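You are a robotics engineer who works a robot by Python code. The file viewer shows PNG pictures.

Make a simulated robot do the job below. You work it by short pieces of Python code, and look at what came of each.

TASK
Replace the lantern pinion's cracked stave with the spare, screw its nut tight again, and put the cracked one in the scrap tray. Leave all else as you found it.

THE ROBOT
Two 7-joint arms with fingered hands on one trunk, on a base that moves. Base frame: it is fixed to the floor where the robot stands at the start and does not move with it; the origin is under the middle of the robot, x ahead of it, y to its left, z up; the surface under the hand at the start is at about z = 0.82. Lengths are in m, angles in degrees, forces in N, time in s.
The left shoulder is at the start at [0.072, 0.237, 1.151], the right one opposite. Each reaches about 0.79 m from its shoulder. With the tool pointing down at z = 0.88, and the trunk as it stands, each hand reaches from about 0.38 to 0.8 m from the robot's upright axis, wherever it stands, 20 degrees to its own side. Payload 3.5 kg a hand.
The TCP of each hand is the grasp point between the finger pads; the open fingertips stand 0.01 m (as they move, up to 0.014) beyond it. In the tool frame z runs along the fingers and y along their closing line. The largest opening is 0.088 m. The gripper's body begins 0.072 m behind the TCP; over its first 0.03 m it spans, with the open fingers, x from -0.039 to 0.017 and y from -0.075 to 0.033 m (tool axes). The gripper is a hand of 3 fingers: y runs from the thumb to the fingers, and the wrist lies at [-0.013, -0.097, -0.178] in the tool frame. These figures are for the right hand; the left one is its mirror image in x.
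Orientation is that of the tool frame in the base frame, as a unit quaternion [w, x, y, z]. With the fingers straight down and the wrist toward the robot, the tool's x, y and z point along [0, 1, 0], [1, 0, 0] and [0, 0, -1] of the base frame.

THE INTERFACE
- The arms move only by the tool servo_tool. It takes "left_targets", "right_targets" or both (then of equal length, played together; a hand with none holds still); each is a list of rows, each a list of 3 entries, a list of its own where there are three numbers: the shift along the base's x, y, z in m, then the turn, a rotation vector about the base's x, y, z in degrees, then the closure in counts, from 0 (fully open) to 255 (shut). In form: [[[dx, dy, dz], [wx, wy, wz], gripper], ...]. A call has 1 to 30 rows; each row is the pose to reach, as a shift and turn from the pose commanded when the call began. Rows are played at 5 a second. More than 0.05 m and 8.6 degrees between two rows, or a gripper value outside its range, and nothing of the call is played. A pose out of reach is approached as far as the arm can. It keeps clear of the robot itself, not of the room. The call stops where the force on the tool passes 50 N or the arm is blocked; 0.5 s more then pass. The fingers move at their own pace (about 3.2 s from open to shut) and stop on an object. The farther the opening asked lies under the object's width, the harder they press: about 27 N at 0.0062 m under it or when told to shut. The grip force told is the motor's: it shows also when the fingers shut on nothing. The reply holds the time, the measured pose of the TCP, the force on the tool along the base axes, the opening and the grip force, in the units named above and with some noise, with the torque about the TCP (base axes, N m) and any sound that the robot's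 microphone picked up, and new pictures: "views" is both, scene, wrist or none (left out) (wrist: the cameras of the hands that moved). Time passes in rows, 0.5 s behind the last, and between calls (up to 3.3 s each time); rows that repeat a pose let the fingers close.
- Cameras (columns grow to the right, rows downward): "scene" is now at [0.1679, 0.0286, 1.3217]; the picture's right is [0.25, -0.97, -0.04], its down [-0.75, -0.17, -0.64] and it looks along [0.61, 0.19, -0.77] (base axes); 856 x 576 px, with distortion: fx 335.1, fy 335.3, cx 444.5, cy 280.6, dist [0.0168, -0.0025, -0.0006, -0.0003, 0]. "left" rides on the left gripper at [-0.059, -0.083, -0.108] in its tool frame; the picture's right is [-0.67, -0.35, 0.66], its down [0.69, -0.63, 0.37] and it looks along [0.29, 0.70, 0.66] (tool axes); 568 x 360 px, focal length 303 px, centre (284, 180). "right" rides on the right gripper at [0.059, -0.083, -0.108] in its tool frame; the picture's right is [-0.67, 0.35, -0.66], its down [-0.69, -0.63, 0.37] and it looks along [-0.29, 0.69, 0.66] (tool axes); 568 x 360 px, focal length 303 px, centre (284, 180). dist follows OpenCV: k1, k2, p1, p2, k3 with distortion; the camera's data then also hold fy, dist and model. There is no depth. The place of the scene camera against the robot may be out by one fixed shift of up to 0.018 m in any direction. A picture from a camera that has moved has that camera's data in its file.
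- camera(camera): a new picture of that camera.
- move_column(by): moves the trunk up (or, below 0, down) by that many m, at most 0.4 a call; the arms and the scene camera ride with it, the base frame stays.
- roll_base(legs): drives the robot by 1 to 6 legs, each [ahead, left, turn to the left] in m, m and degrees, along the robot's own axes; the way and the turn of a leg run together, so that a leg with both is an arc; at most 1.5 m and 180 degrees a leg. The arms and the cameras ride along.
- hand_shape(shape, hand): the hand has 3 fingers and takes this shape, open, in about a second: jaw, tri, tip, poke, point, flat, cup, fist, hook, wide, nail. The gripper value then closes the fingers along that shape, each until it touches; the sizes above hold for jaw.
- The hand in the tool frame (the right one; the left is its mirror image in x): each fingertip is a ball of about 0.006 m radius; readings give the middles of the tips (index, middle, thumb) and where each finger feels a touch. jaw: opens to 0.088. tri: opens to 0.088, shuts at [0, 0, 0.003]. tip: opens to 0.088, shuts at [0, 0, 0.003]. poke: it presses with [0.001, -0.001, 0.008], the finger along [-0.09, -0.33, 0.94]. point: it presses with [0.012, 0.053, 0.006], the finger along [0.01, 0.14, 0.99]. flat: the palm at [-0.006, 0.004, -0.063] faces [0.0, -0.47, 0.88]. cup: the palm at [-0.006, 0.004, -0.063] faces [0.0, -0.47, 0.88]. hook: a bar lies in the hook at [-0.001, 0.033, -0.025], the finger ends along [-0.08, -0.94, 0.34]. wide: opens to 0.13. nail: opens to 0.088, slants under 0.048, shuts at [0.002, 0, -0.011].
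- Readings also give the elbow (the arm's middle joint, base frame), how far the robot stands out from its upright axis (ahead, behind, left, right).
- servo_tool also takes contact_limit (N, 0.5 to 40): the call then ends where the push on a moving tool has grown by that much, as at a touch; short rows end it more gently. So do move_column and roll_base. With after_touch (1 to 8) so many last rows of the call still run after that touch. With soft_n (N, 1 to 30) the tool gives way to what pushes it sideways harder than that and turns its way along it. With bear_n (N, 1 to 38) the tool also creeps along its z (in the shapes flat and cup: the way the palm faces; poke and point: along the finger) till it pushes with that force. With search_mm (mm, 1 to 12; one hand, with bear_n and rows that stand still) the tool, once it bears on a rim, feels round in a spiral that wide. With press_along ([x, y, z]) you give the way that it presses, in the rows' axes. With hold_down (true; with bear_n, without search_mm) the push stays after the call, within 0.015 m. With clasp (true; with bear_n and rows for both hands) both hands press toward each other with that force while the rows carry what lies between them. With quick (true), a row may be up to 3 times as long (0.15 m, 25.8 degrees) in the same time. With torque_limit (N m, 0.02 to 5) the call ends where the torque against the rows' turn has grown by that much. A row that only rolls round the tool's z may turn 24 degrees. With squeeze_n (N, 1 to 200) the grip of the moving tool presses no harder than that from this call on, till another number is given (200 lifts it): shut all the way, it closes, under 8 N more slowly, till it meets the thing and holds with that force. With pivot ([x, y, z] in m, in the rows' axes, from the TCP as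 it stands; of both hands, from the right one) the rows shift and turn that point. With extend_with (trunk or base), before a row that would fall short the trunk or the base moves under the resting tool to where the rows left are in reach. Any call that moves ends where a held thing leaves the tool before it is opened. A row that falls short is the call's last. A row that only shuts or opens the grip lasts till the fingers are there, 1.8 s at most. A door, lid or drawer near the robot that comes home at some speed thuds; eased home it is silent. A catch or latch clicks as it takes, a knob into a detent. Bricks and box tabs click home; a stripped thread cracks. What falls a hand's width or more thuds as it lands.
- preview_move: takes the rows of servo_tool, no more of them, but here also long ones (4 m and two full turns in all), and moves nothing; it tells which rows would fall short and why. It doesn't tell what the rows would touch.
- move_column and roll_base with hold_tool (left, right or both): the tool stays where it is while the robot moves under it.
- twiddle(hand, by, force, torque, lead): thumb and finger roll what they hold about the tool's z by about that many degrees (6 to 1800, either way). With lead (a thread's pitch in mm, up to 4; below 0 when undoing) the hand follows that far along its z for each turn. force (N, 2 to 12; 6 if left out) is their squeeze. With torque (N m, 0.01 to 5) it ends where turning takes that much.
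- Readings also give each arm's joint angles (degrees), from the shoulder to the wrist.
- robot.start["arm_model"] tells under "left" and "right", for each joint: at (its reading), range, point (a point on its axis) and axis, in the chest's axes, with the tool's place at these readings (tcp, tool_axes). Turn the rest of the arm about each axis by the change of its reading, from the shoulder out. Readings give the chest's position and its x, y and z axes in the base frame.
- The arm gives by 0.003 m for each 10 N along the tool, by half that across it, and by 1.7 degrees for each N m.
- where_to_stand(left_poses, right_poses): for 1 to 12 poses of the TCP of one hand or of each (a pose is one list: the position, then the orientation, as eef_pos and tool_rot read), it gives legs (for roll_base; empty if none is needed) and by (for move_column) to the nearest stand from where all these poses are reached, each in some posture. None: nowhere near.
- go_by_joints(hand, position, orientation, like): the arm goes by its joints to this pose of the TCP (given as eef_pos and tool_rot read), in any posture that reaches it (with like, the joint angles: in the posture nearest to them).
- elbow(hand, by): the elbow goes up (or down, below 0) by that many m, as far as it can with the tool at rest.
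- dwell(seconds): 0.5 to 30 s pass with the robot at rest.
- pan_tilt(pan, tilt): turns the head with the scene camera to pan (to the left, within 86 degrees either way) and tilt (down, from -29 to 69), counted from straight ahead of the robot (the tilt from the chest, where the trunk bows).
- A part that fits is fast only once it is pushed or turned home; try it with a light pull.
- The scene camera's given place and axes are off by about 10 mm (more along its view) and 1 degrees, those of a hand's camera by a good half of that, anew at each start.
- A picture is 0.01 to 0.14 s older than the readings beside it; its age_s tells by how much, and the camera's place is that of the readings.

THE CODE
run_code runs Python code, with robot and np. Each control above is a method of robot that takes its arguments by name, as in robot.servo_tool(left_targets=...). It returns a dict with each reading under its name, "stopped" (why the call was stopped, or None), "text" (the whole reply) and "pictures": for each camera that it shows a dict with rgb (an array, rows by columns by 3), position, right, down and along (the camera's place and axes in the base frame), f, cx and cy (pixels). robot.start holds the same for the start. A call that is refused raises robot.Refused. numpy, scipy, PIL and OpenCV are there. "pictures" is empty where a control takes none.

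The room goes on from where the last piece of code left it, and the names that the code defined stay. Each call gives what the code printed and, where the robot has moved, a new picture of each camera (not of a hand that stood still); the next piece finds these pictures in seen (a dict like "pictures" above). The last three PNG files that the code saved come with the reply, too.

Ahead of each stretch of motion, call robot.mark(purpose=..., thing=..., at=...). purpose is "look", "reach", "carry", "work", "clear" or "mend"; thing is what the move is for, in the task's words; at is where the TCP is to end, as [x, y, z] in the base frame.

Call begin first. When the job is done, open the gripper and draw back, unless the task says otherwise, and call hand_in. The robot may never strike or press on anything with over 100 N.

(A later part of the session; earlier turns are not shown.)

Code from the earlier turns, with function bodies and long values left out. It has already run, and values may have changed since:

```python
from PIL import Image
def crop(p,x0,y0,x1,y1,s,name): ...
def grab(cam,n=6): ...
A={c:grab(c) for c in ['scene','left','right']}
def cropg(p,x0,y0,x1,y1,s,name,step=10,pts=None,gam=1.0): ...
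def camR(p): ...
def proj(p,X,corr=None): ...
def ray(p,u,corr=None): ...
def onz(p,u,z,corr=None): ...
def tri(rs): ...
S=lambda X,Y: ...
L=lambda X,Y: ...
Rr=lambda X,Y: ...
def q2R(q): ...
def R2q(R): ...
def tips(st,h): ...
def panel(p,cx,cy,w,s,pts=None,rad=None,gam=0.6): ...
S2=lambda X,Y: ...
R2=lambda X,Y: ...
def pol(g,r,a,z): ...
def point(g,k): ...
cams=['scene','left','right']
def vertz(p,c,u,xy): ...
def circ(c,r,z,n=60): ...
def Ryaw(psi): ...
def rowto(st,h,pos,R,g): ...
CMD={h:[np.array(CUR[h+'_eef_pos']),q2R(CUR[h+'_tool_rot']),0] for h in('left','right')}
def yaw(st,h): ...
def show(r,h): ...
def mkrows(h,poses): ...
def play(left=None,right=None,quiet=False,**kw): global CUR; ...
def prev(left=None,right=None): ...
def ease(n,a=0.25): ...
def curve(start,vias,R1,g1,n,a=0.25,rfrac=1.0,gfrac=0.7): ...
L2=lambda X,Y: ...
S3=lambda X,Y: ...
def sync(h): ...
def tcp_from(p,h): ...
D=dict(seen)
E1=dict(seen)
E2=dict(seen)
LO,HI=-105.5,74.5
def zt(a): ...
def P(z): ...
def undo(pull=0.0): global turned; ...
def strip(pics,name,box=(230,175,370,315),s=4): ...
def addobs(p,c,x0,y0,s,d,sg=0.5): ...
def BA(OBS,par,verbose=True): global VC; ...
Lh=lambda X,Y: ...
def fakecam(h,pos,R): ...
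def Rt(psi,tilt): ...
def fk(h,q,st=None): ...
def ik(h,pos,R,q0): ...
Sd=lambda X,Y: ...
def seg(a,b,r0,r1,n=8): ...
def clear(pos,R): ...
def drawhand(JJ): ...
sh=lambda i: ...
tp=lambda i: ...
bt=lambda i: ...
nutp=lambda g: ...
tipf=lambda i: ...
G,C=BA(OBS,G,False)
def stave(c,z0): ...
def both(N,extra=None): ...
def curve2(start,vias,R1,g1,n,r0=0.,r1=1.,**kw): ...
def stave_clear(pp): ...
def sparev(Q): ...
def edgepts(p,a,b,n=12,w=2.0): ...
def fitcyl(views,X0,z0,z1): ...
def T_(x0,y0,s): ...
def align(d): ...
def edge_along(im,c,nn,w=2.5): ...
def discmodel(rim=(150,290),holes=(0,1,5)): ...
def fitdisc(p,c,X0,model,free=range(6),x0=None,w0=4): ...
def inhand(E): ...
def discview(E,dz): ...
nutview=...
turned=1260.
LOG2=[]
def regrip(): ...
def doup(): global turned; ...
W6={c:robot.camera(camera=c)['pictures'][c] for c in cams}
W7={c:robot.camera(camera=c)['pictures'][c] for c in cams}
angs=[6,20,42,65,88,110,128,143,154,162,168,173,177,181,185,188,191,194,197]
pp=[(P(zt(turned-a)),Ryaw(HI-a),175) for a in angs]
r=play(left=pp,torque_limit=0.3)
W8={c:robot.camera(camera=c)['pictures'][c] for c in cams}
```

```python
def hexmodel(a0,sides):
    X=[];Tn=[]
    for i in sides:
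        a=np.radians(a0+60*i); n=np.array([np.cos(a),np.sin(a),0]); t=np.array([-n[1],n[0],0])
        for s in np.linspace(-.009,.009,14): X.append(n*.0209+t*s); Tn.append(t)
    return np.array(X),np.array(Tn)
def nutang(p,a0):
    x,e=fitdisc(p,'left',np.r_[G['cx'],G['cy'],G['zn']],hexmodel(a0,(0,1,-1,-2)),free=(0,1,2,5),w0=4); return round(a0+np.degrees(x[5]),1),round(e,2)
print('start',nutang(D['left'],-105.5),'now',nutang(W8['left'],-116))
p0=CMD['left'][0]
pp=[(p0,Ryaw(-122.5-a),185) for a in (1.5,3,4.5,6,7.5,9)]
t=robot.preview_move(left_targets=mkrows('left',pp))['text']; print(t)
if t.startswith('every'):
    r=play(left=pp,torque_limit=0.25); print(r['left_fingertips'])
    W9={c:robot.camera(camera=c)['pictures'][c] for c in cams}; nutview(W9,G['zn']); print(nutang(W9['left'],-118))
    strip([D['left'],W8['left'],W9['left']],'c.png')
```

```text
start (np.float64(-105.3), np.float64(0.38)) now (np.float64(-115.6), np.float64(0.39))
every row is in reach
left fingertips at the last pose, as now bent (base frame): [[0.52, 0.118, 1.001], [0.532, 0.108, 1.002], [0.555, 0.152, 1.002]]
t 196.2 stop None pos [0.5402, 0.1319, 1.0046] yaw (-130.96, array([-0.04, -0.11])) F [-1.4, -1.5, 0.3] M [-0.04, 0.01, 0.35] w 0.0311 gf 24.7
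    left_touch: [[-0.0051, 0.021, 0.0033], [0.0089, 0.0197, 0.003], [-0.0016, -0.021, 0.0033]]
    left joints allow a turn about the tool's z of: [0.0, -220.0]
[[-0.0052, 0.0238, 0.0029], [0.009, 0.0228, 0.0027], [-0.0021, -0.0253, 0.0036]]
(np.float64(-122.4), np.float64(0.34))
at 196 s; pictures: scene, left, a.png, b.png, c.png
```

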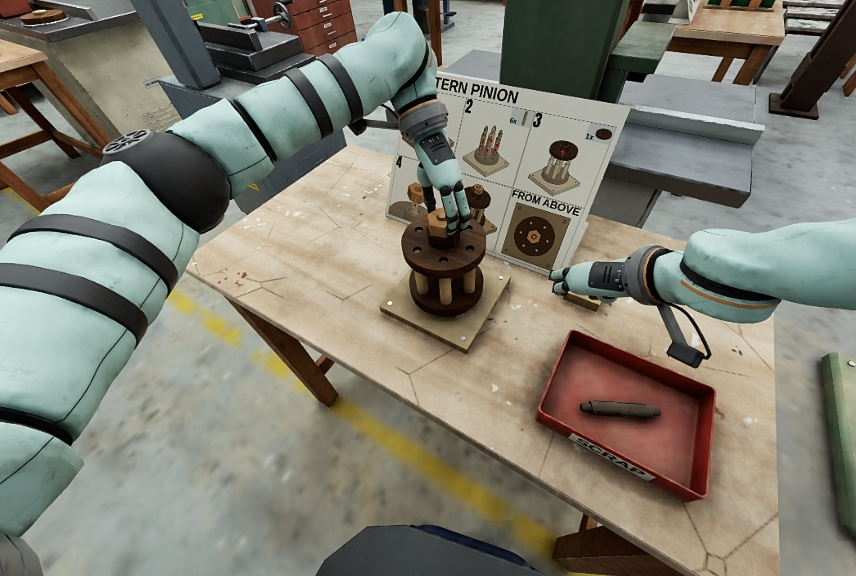

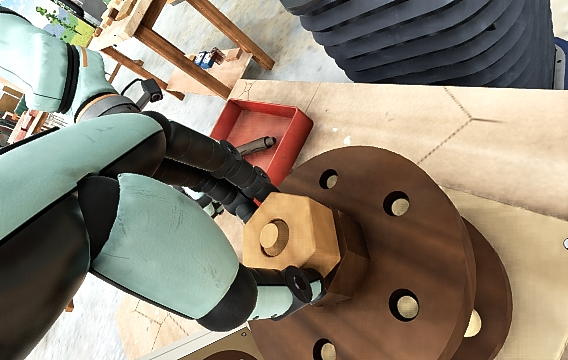

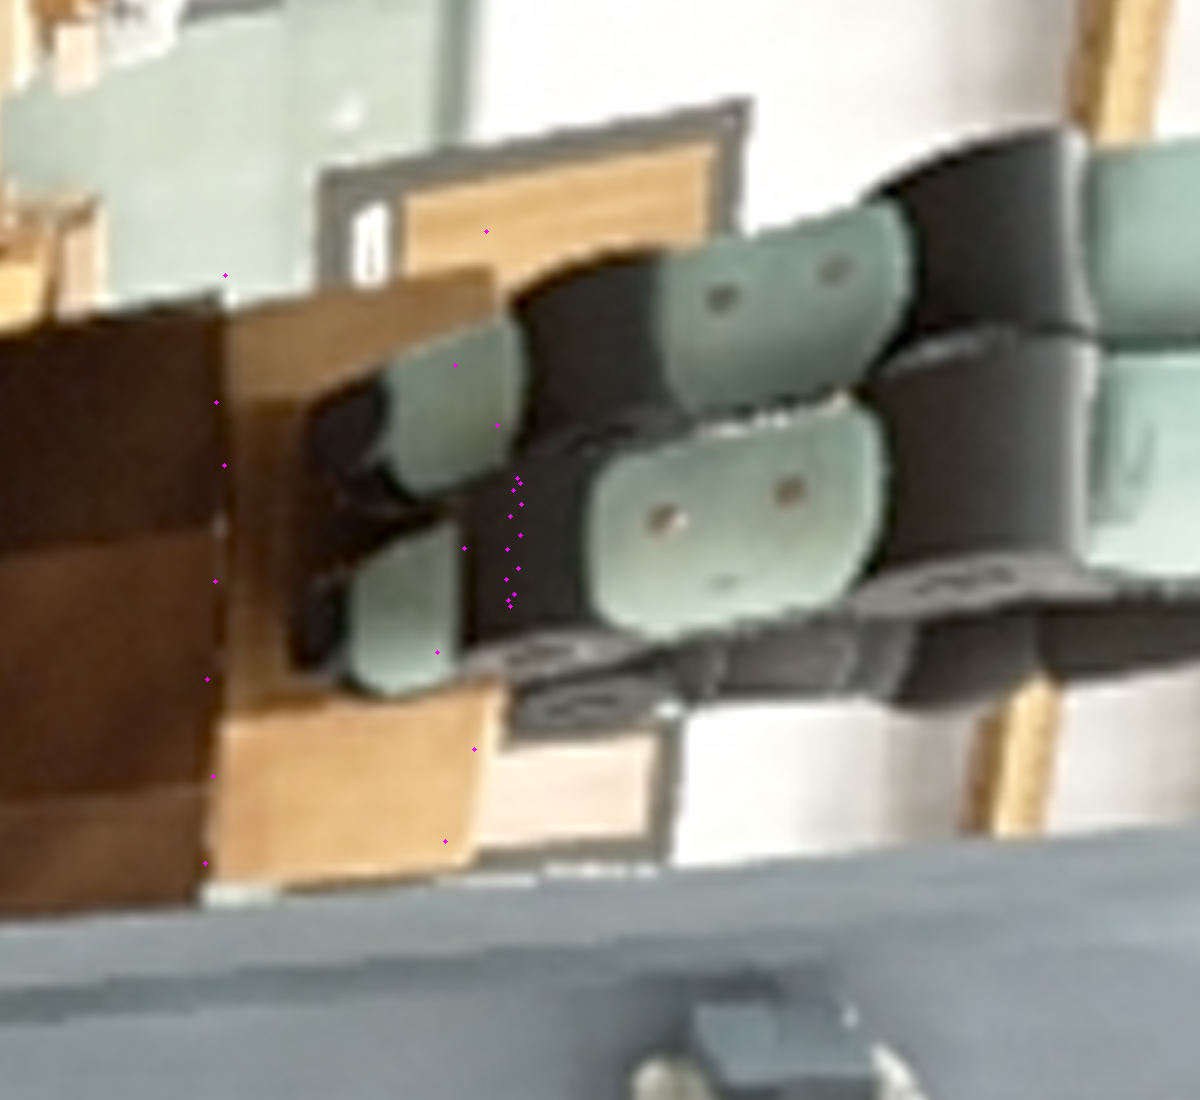

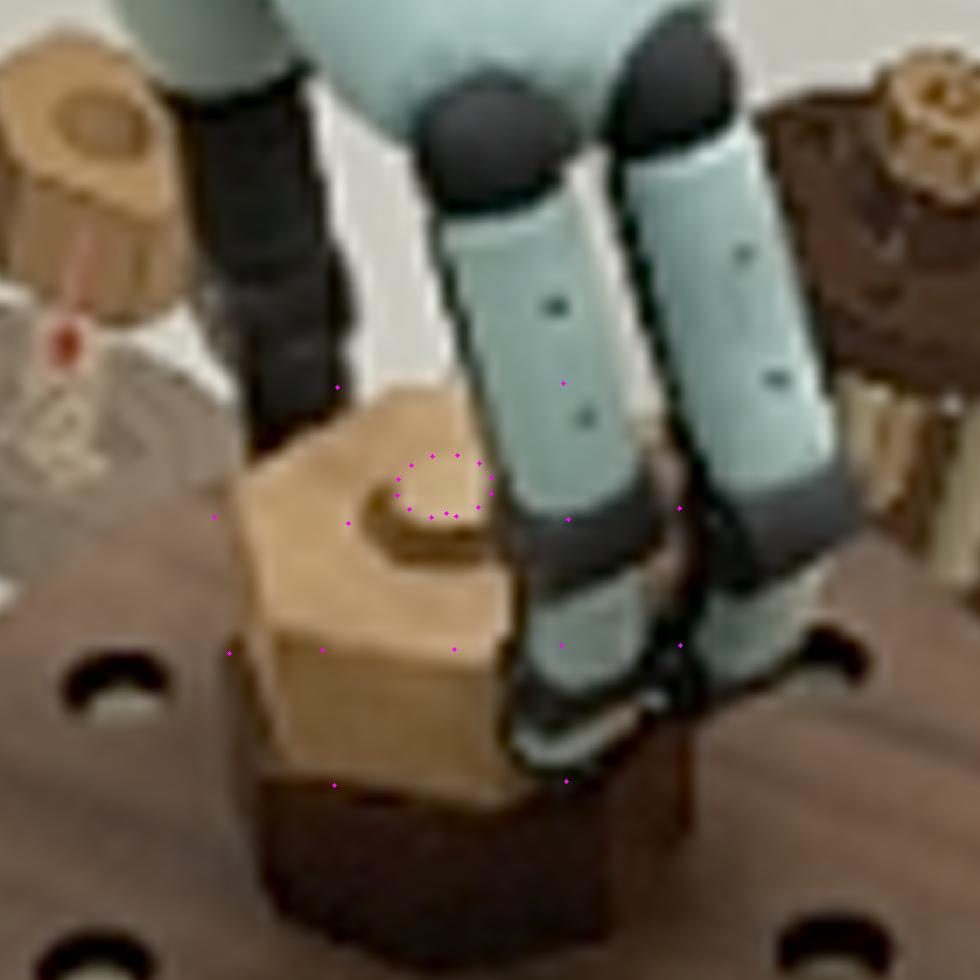

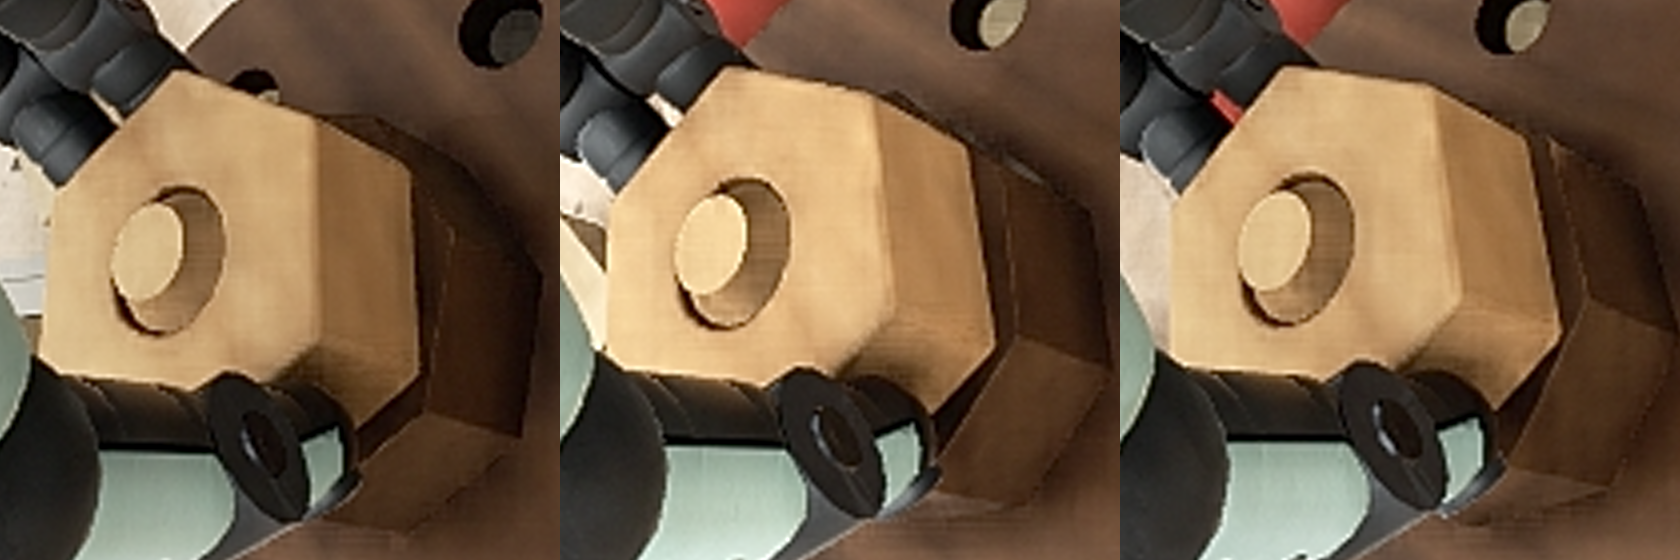

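```python
robot.mark(purpose='clear',thing='nut',at=[float(v) for v in p0])
r=play(left=[(p0,Ryaw(-131.5),85)])
W10={c:robot.camera(camera=c)['pictures'][c] for c in cams}; nutview(W10,G['zn']); print(nutang(W10['left'],-120),nutang(W10['left'],-108))
strip([D['left'],W9['left'],W10['left']],'c.png')
```

```text
t 197.5 stop None pos [0.5394, 0.1327, 1.0053] yaw (-131.58, array([-0.12, -0.32])) F [0.6, 0.1, -0.4] M [-0.02, 0.02, -0.03] w 0.0596 gf 0.1
    left_mean force: [-0.37, -0.96, 0.4]
    right_mean force: [0.14, -0.13, -0.07]
    left joints allow a turn about the tool's z of: [0.0, -220.0]
(np.float64(-123.7), np.float64(0.44)) (np.float64(-123.9), np.float64(0.41))
at 198 s; pictures: scene, left, a.png, b.png, c.png
```

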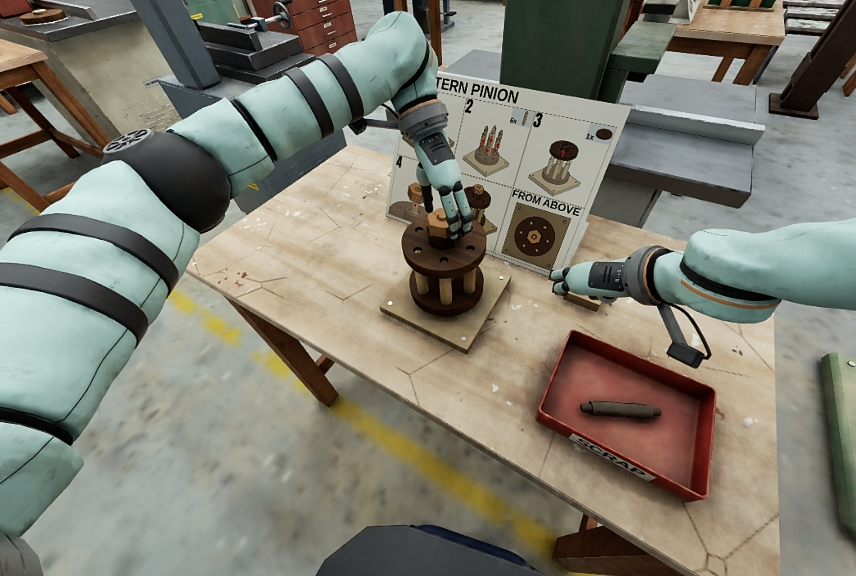

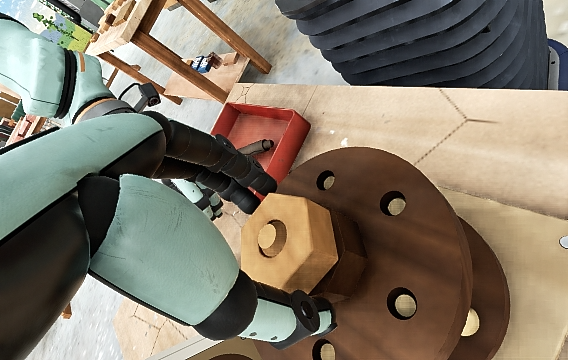

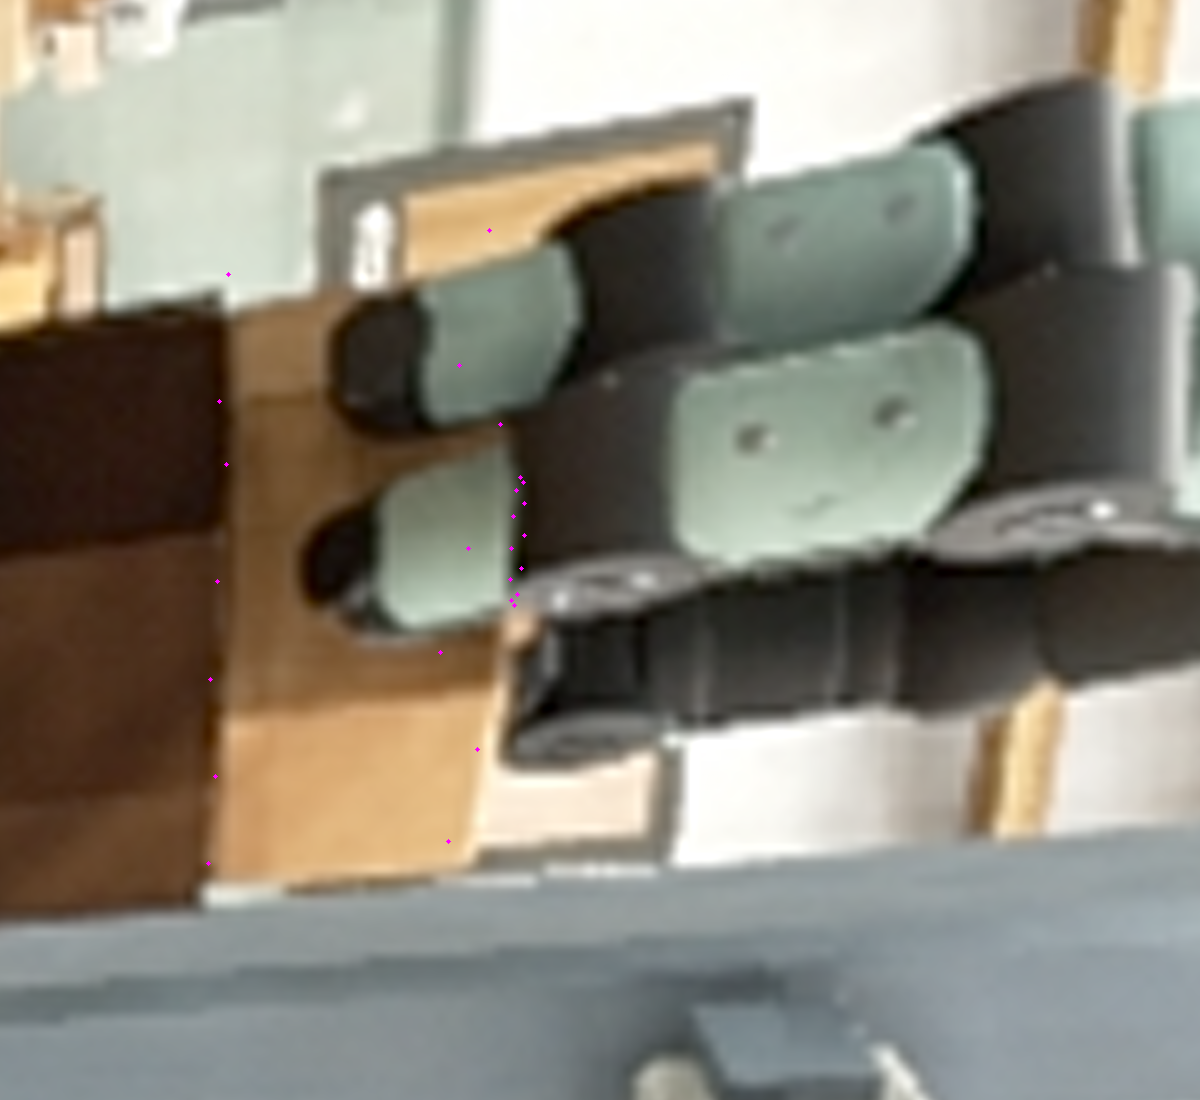

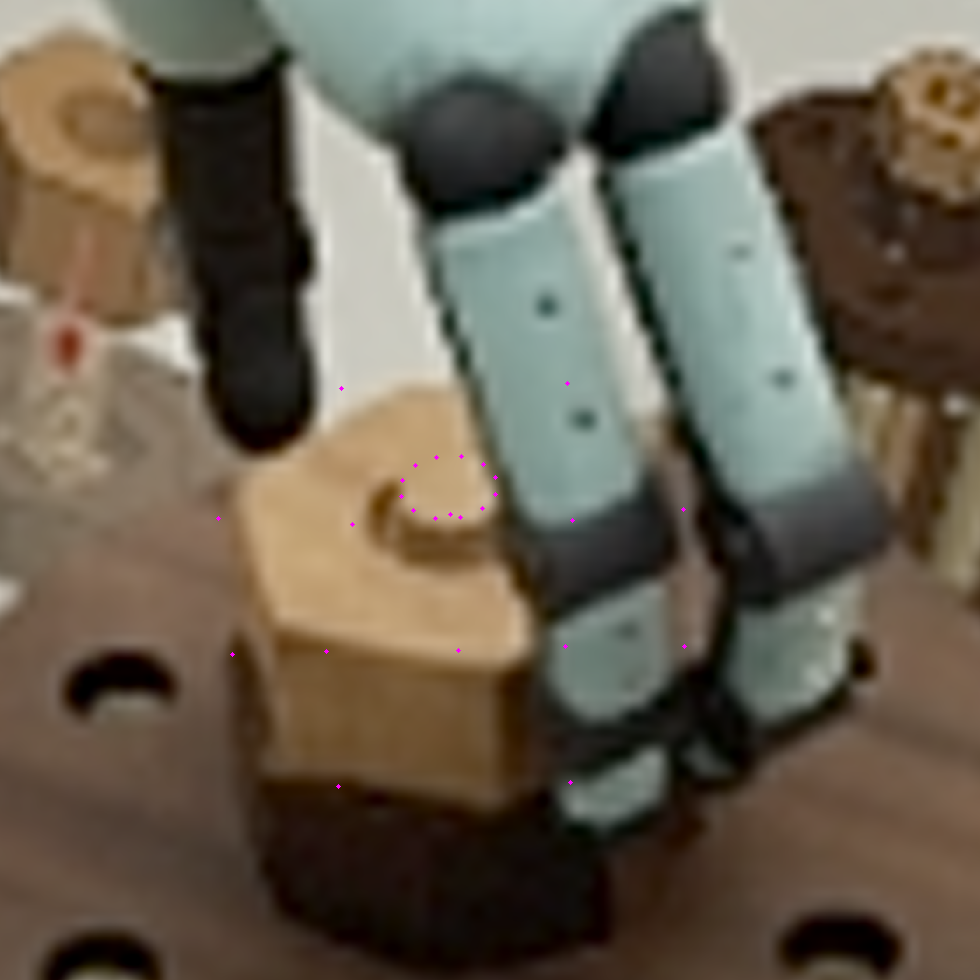

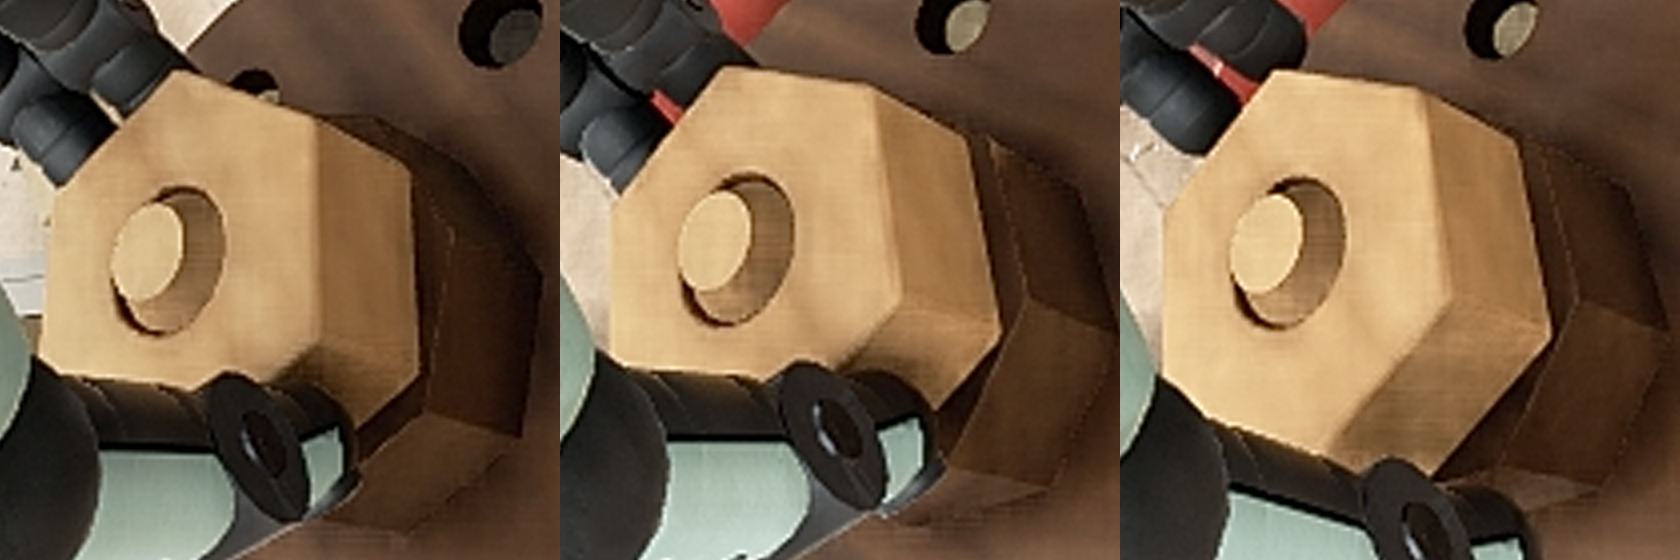

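```python
robot.mark(purpose='work',thing='nut',at=[float(v) for v in p0])
p1=p0+[-.0002,-.0003,0]
pp=[(p1,Ryaw(-131.5+69.5*e),85) for e in ease(5,.3)]+[(p1,Ryaw(-62),185)]
r=play(left=pp,squeeze_n=30)
pp=[(p1,Ryaw(-62-a),185) for a in np.arange(2.5,33,2.5)]
r=play(left=pp,torque_limit=0.5); print(r['left_fingertips'])
W11={c:robot.camera(camera=c)['pictures'][c] for c in cams}; nutview(W11,G['zn']); print(nutang(W11['left'],-74))
strip([E1['left'],W11['left']],'c.png')
```

```text
t 200.2 stop None pos [0.539, 0.1322, 1.005] yaw (-61.98, array([ 0.03, -0.11])) F [0.1, 0.4, -0.4] M [0.01, 0.01, -0.01] w 0.0327 gf 26.9
    left_touch: [[-0.0056, 0.0213, 0.0029], [0.0094, 0.0216, 0.0028], [0.0004, -0.0212, 0.0021]]
    left joints allow a turn about the tool's z of: [70.0, -150.0]
t 202.8 stop stopped in row 8 (left hand): the torque grew by the amount asked; the commanded pose is now the measured one pos [0.5398, 0.1323, 1.0054] yaw (-76.79, array([ 0.13, -0.1 ])) F [-0.6, 0.5, 0.5] M [0.0, -0.02, 0.52] w 0.031 gf 27.4
    left_touch: [[-0.0043, 0.0219, 0.0025], [0.0084, 0.0199, 0.0027], [-0.0029, -0.0205, 0.0026]]
    left joints allow a turn about the tool's z of: [50.0, -170.0]
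    stopped in row 8 (left hand): the torque grew by the amount asked; the commanded pose is now the measured one
[[-0.0034, 0.0244, 0.003], [0.0102, 0.0228, 0.003], [-0.0038, -0.024, 0.0025]]
(np.float64(-66.8), np.float64(0.44))
at 203 s; pictures: scene, left, a.png, b.png, c.png
```

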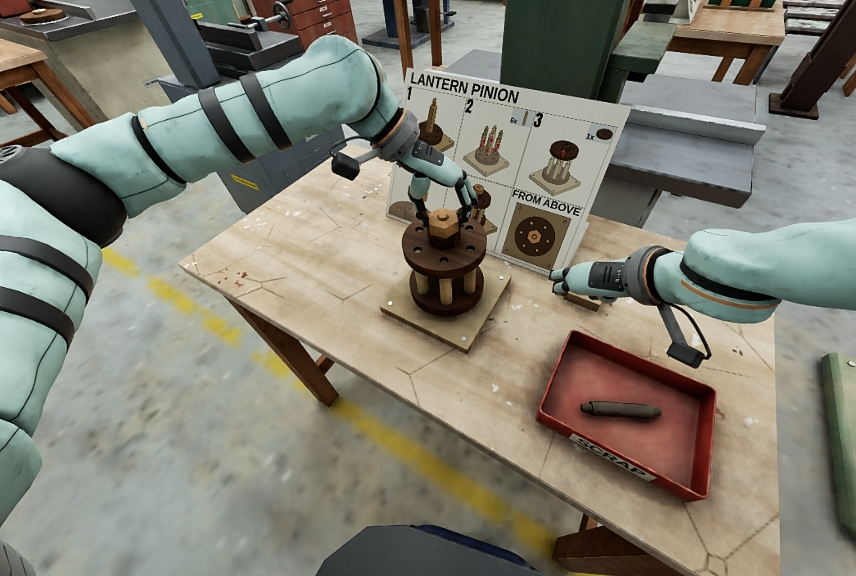

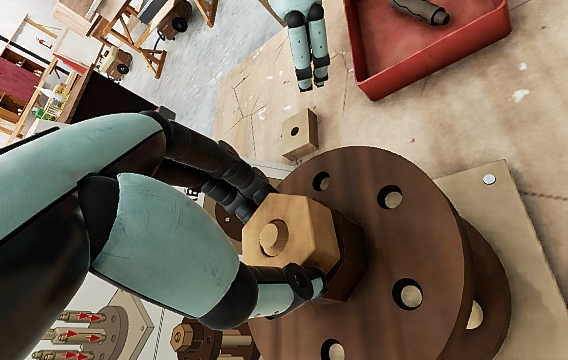

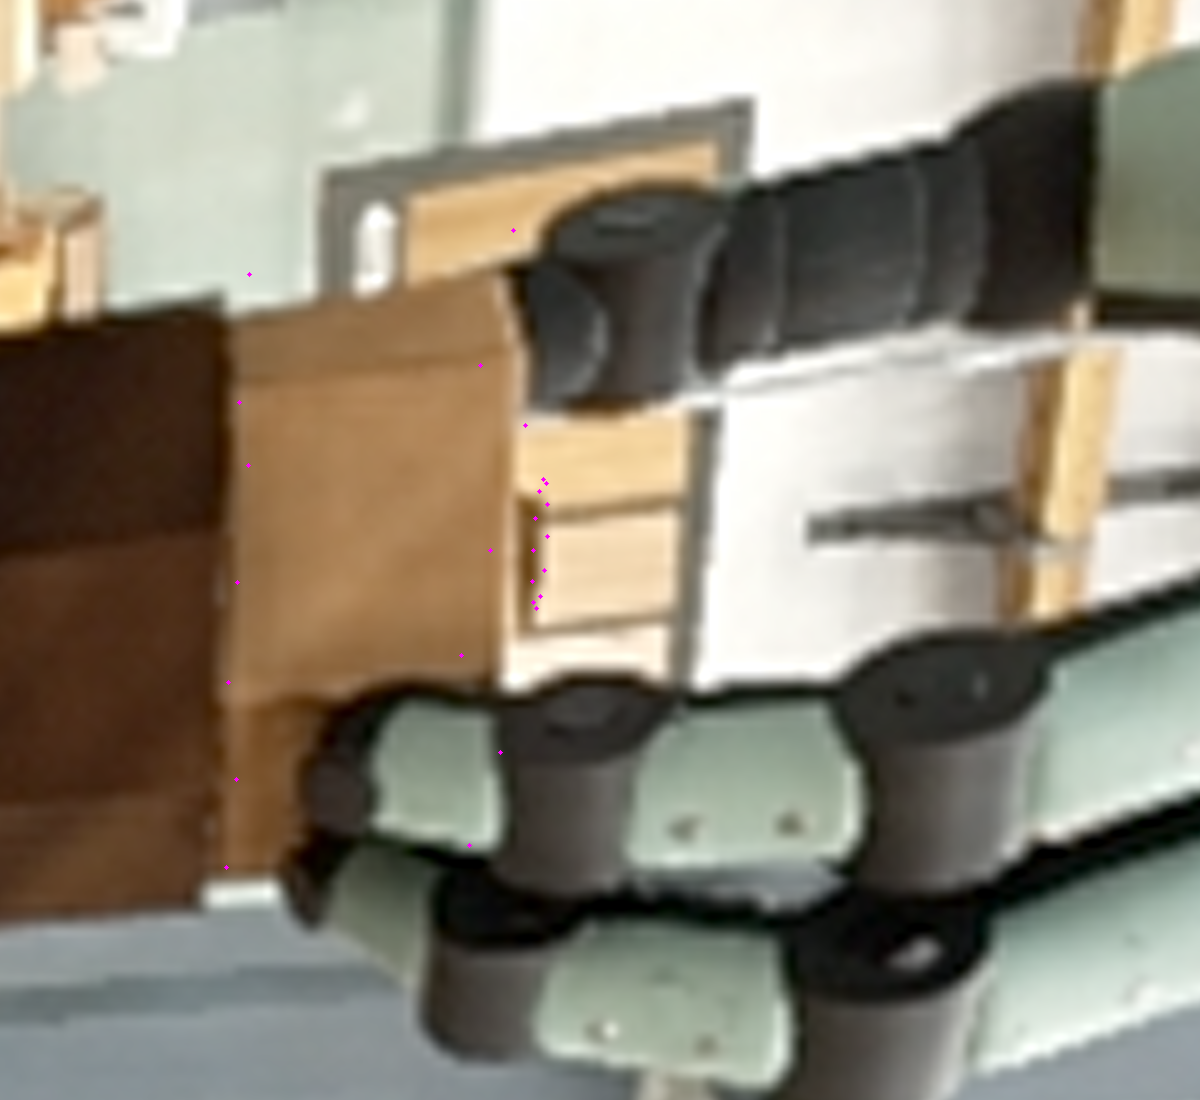

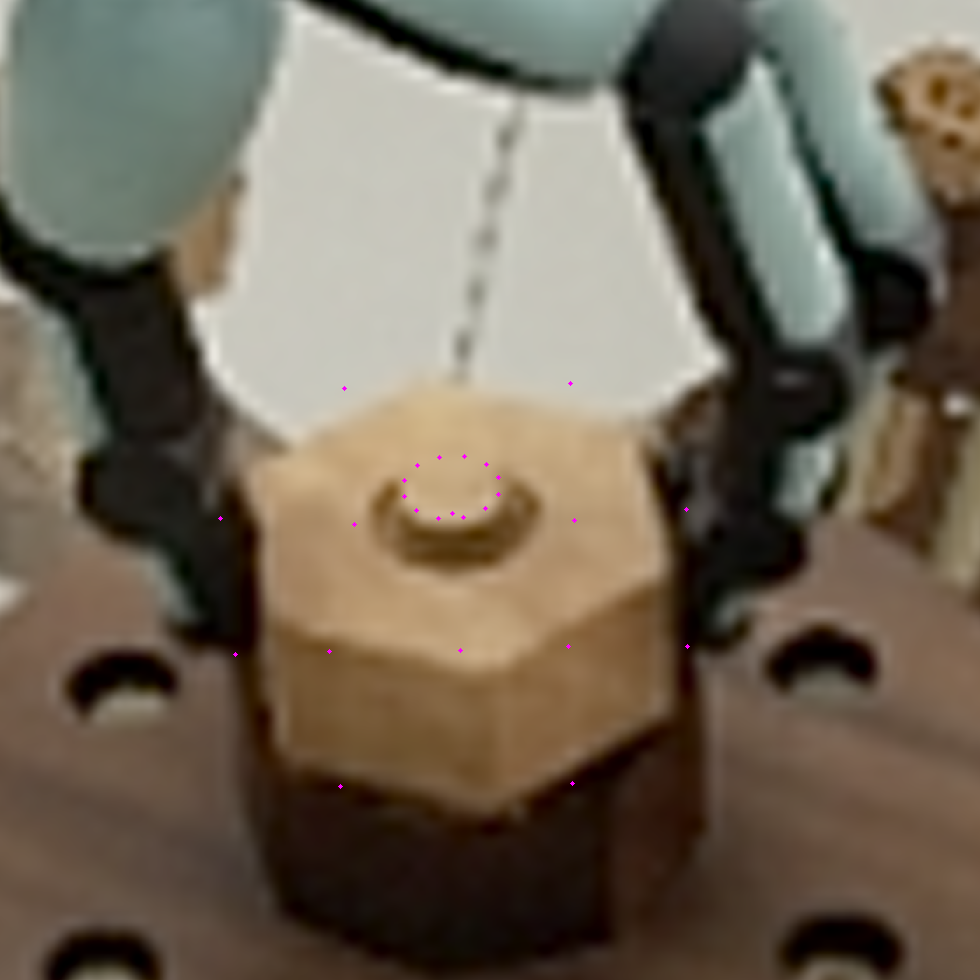

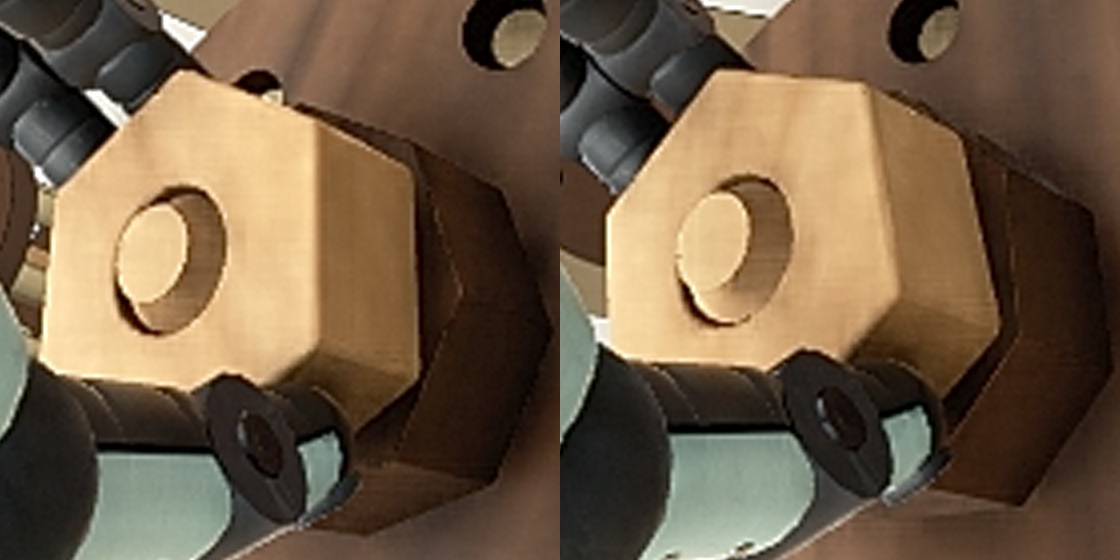

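```python
LE=np.array([0.44,0.28,1.09]); RE=np.array([0.46,-0.17,1.03])
robot.mark(purpose='clear',thing='nut',at=[float(v) for v in LE])
c0=CMD['left']
r=play(left=[(c0[0],c0[1],70)],quiet=True)
lp=curve2(CMD['left'],[c0[0]+[0,0,.085],LE],Ryaw(-50),0,11,r0=.2,r1=1,a=.35,gfrac=1)
rp=curve2(CMD['right'],[CMD['right'][0]+[-.01,0,.06],RE],Rt(65,-20),80,11,r0=.2,r1=1,a=.35,gfrac=1)
t=robot.preview_move(left_targets=mkrows('left',lp),right_targets=mkrows('right',rp))['text']; print(t)
if t.startswith('every'): r=play(left=lp,right=rp)
Z={c:robot.camera(camera=c)['pictures'][c] for c in cams}
ims=[]
for p in (A['scene'],Z['scene']):
    cropg(p,370,190,730,510,2.2,'/tmp/t.bmp',step=0,gam=.8); ims.append(np.array(Image.open('/tmp/t.bmp')))
Image.fromarray(np.hstack(ims)).save('a.png')
```

```text
every row is in reach
left fingertips at the last pose, as now bent (base frame): [[0.461, 0.247, 1.086], [0.472, 0.257, 1.086], [0.415, 0.309, 1.087]]
right fingertips at the last pose, as now bent (base frame): [[0.463, -0.15, 1.024], [0.475, -0.156, 1.029], [0.451, -0.189, 1.027]]
t 206.8 stop None pos [0.4408, 0.2805, 1.0899] yaw (-50.85, array([0.36, 0.01])) F [-0.5, 0.1, -0.6] M [0.01, -0.03, -0.02] w 0.0877 gf 0.1
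    left joints allow a turn about the tool's z of: [40.0, -110.0]
    right joints allow a turn about the tool's z of: [0.0, 0.0]
t 206.8 stop None pos [0.4589, -0.1698, 1.0277] yaw (65.34, array([17.37, -8.29])) F [-0.2, -0.3, 0.7] M [-0.02, -0.02, -0.04] w 0.0601 gf 0.1
    left joints allow a turn about the tool's z of: [40.0, -110.0]
    right joints allow a turn about the tool's z of: [0.0, 0.0]
at 207 s; pictures: scene, right, left, a.png
```

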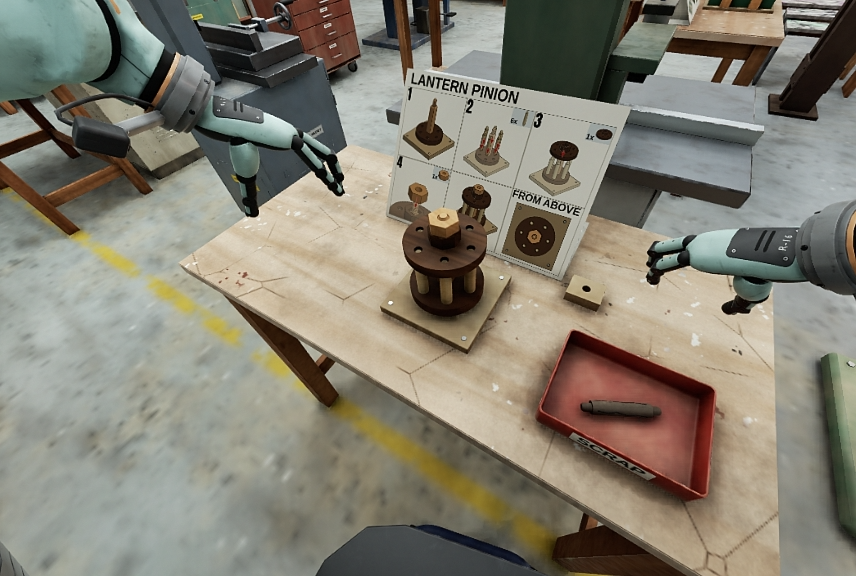

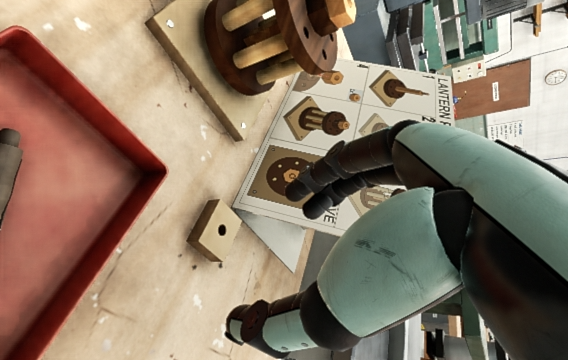

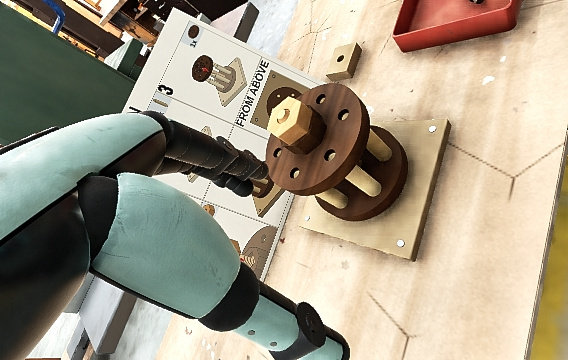

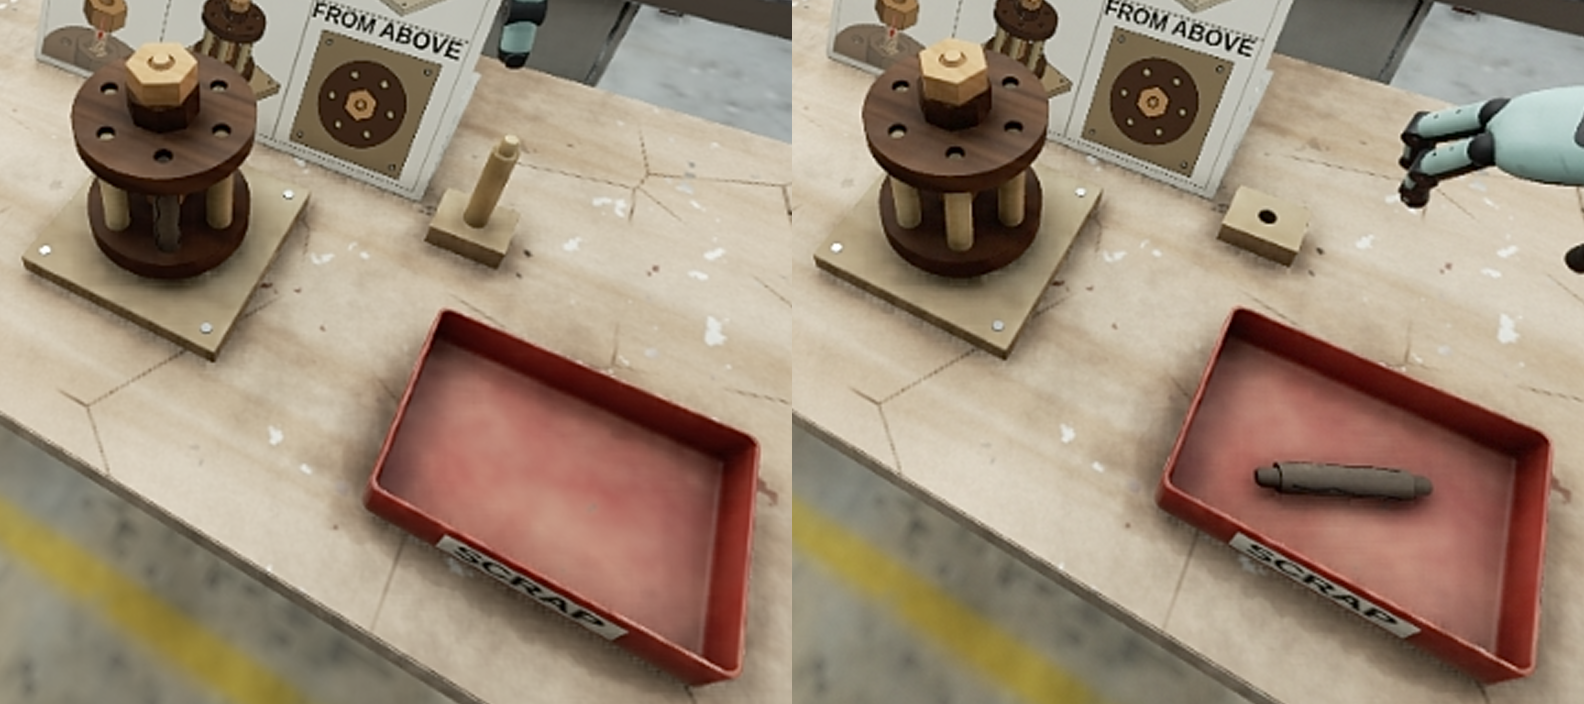

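Request:
hand_in()

```text
Handed in.
```

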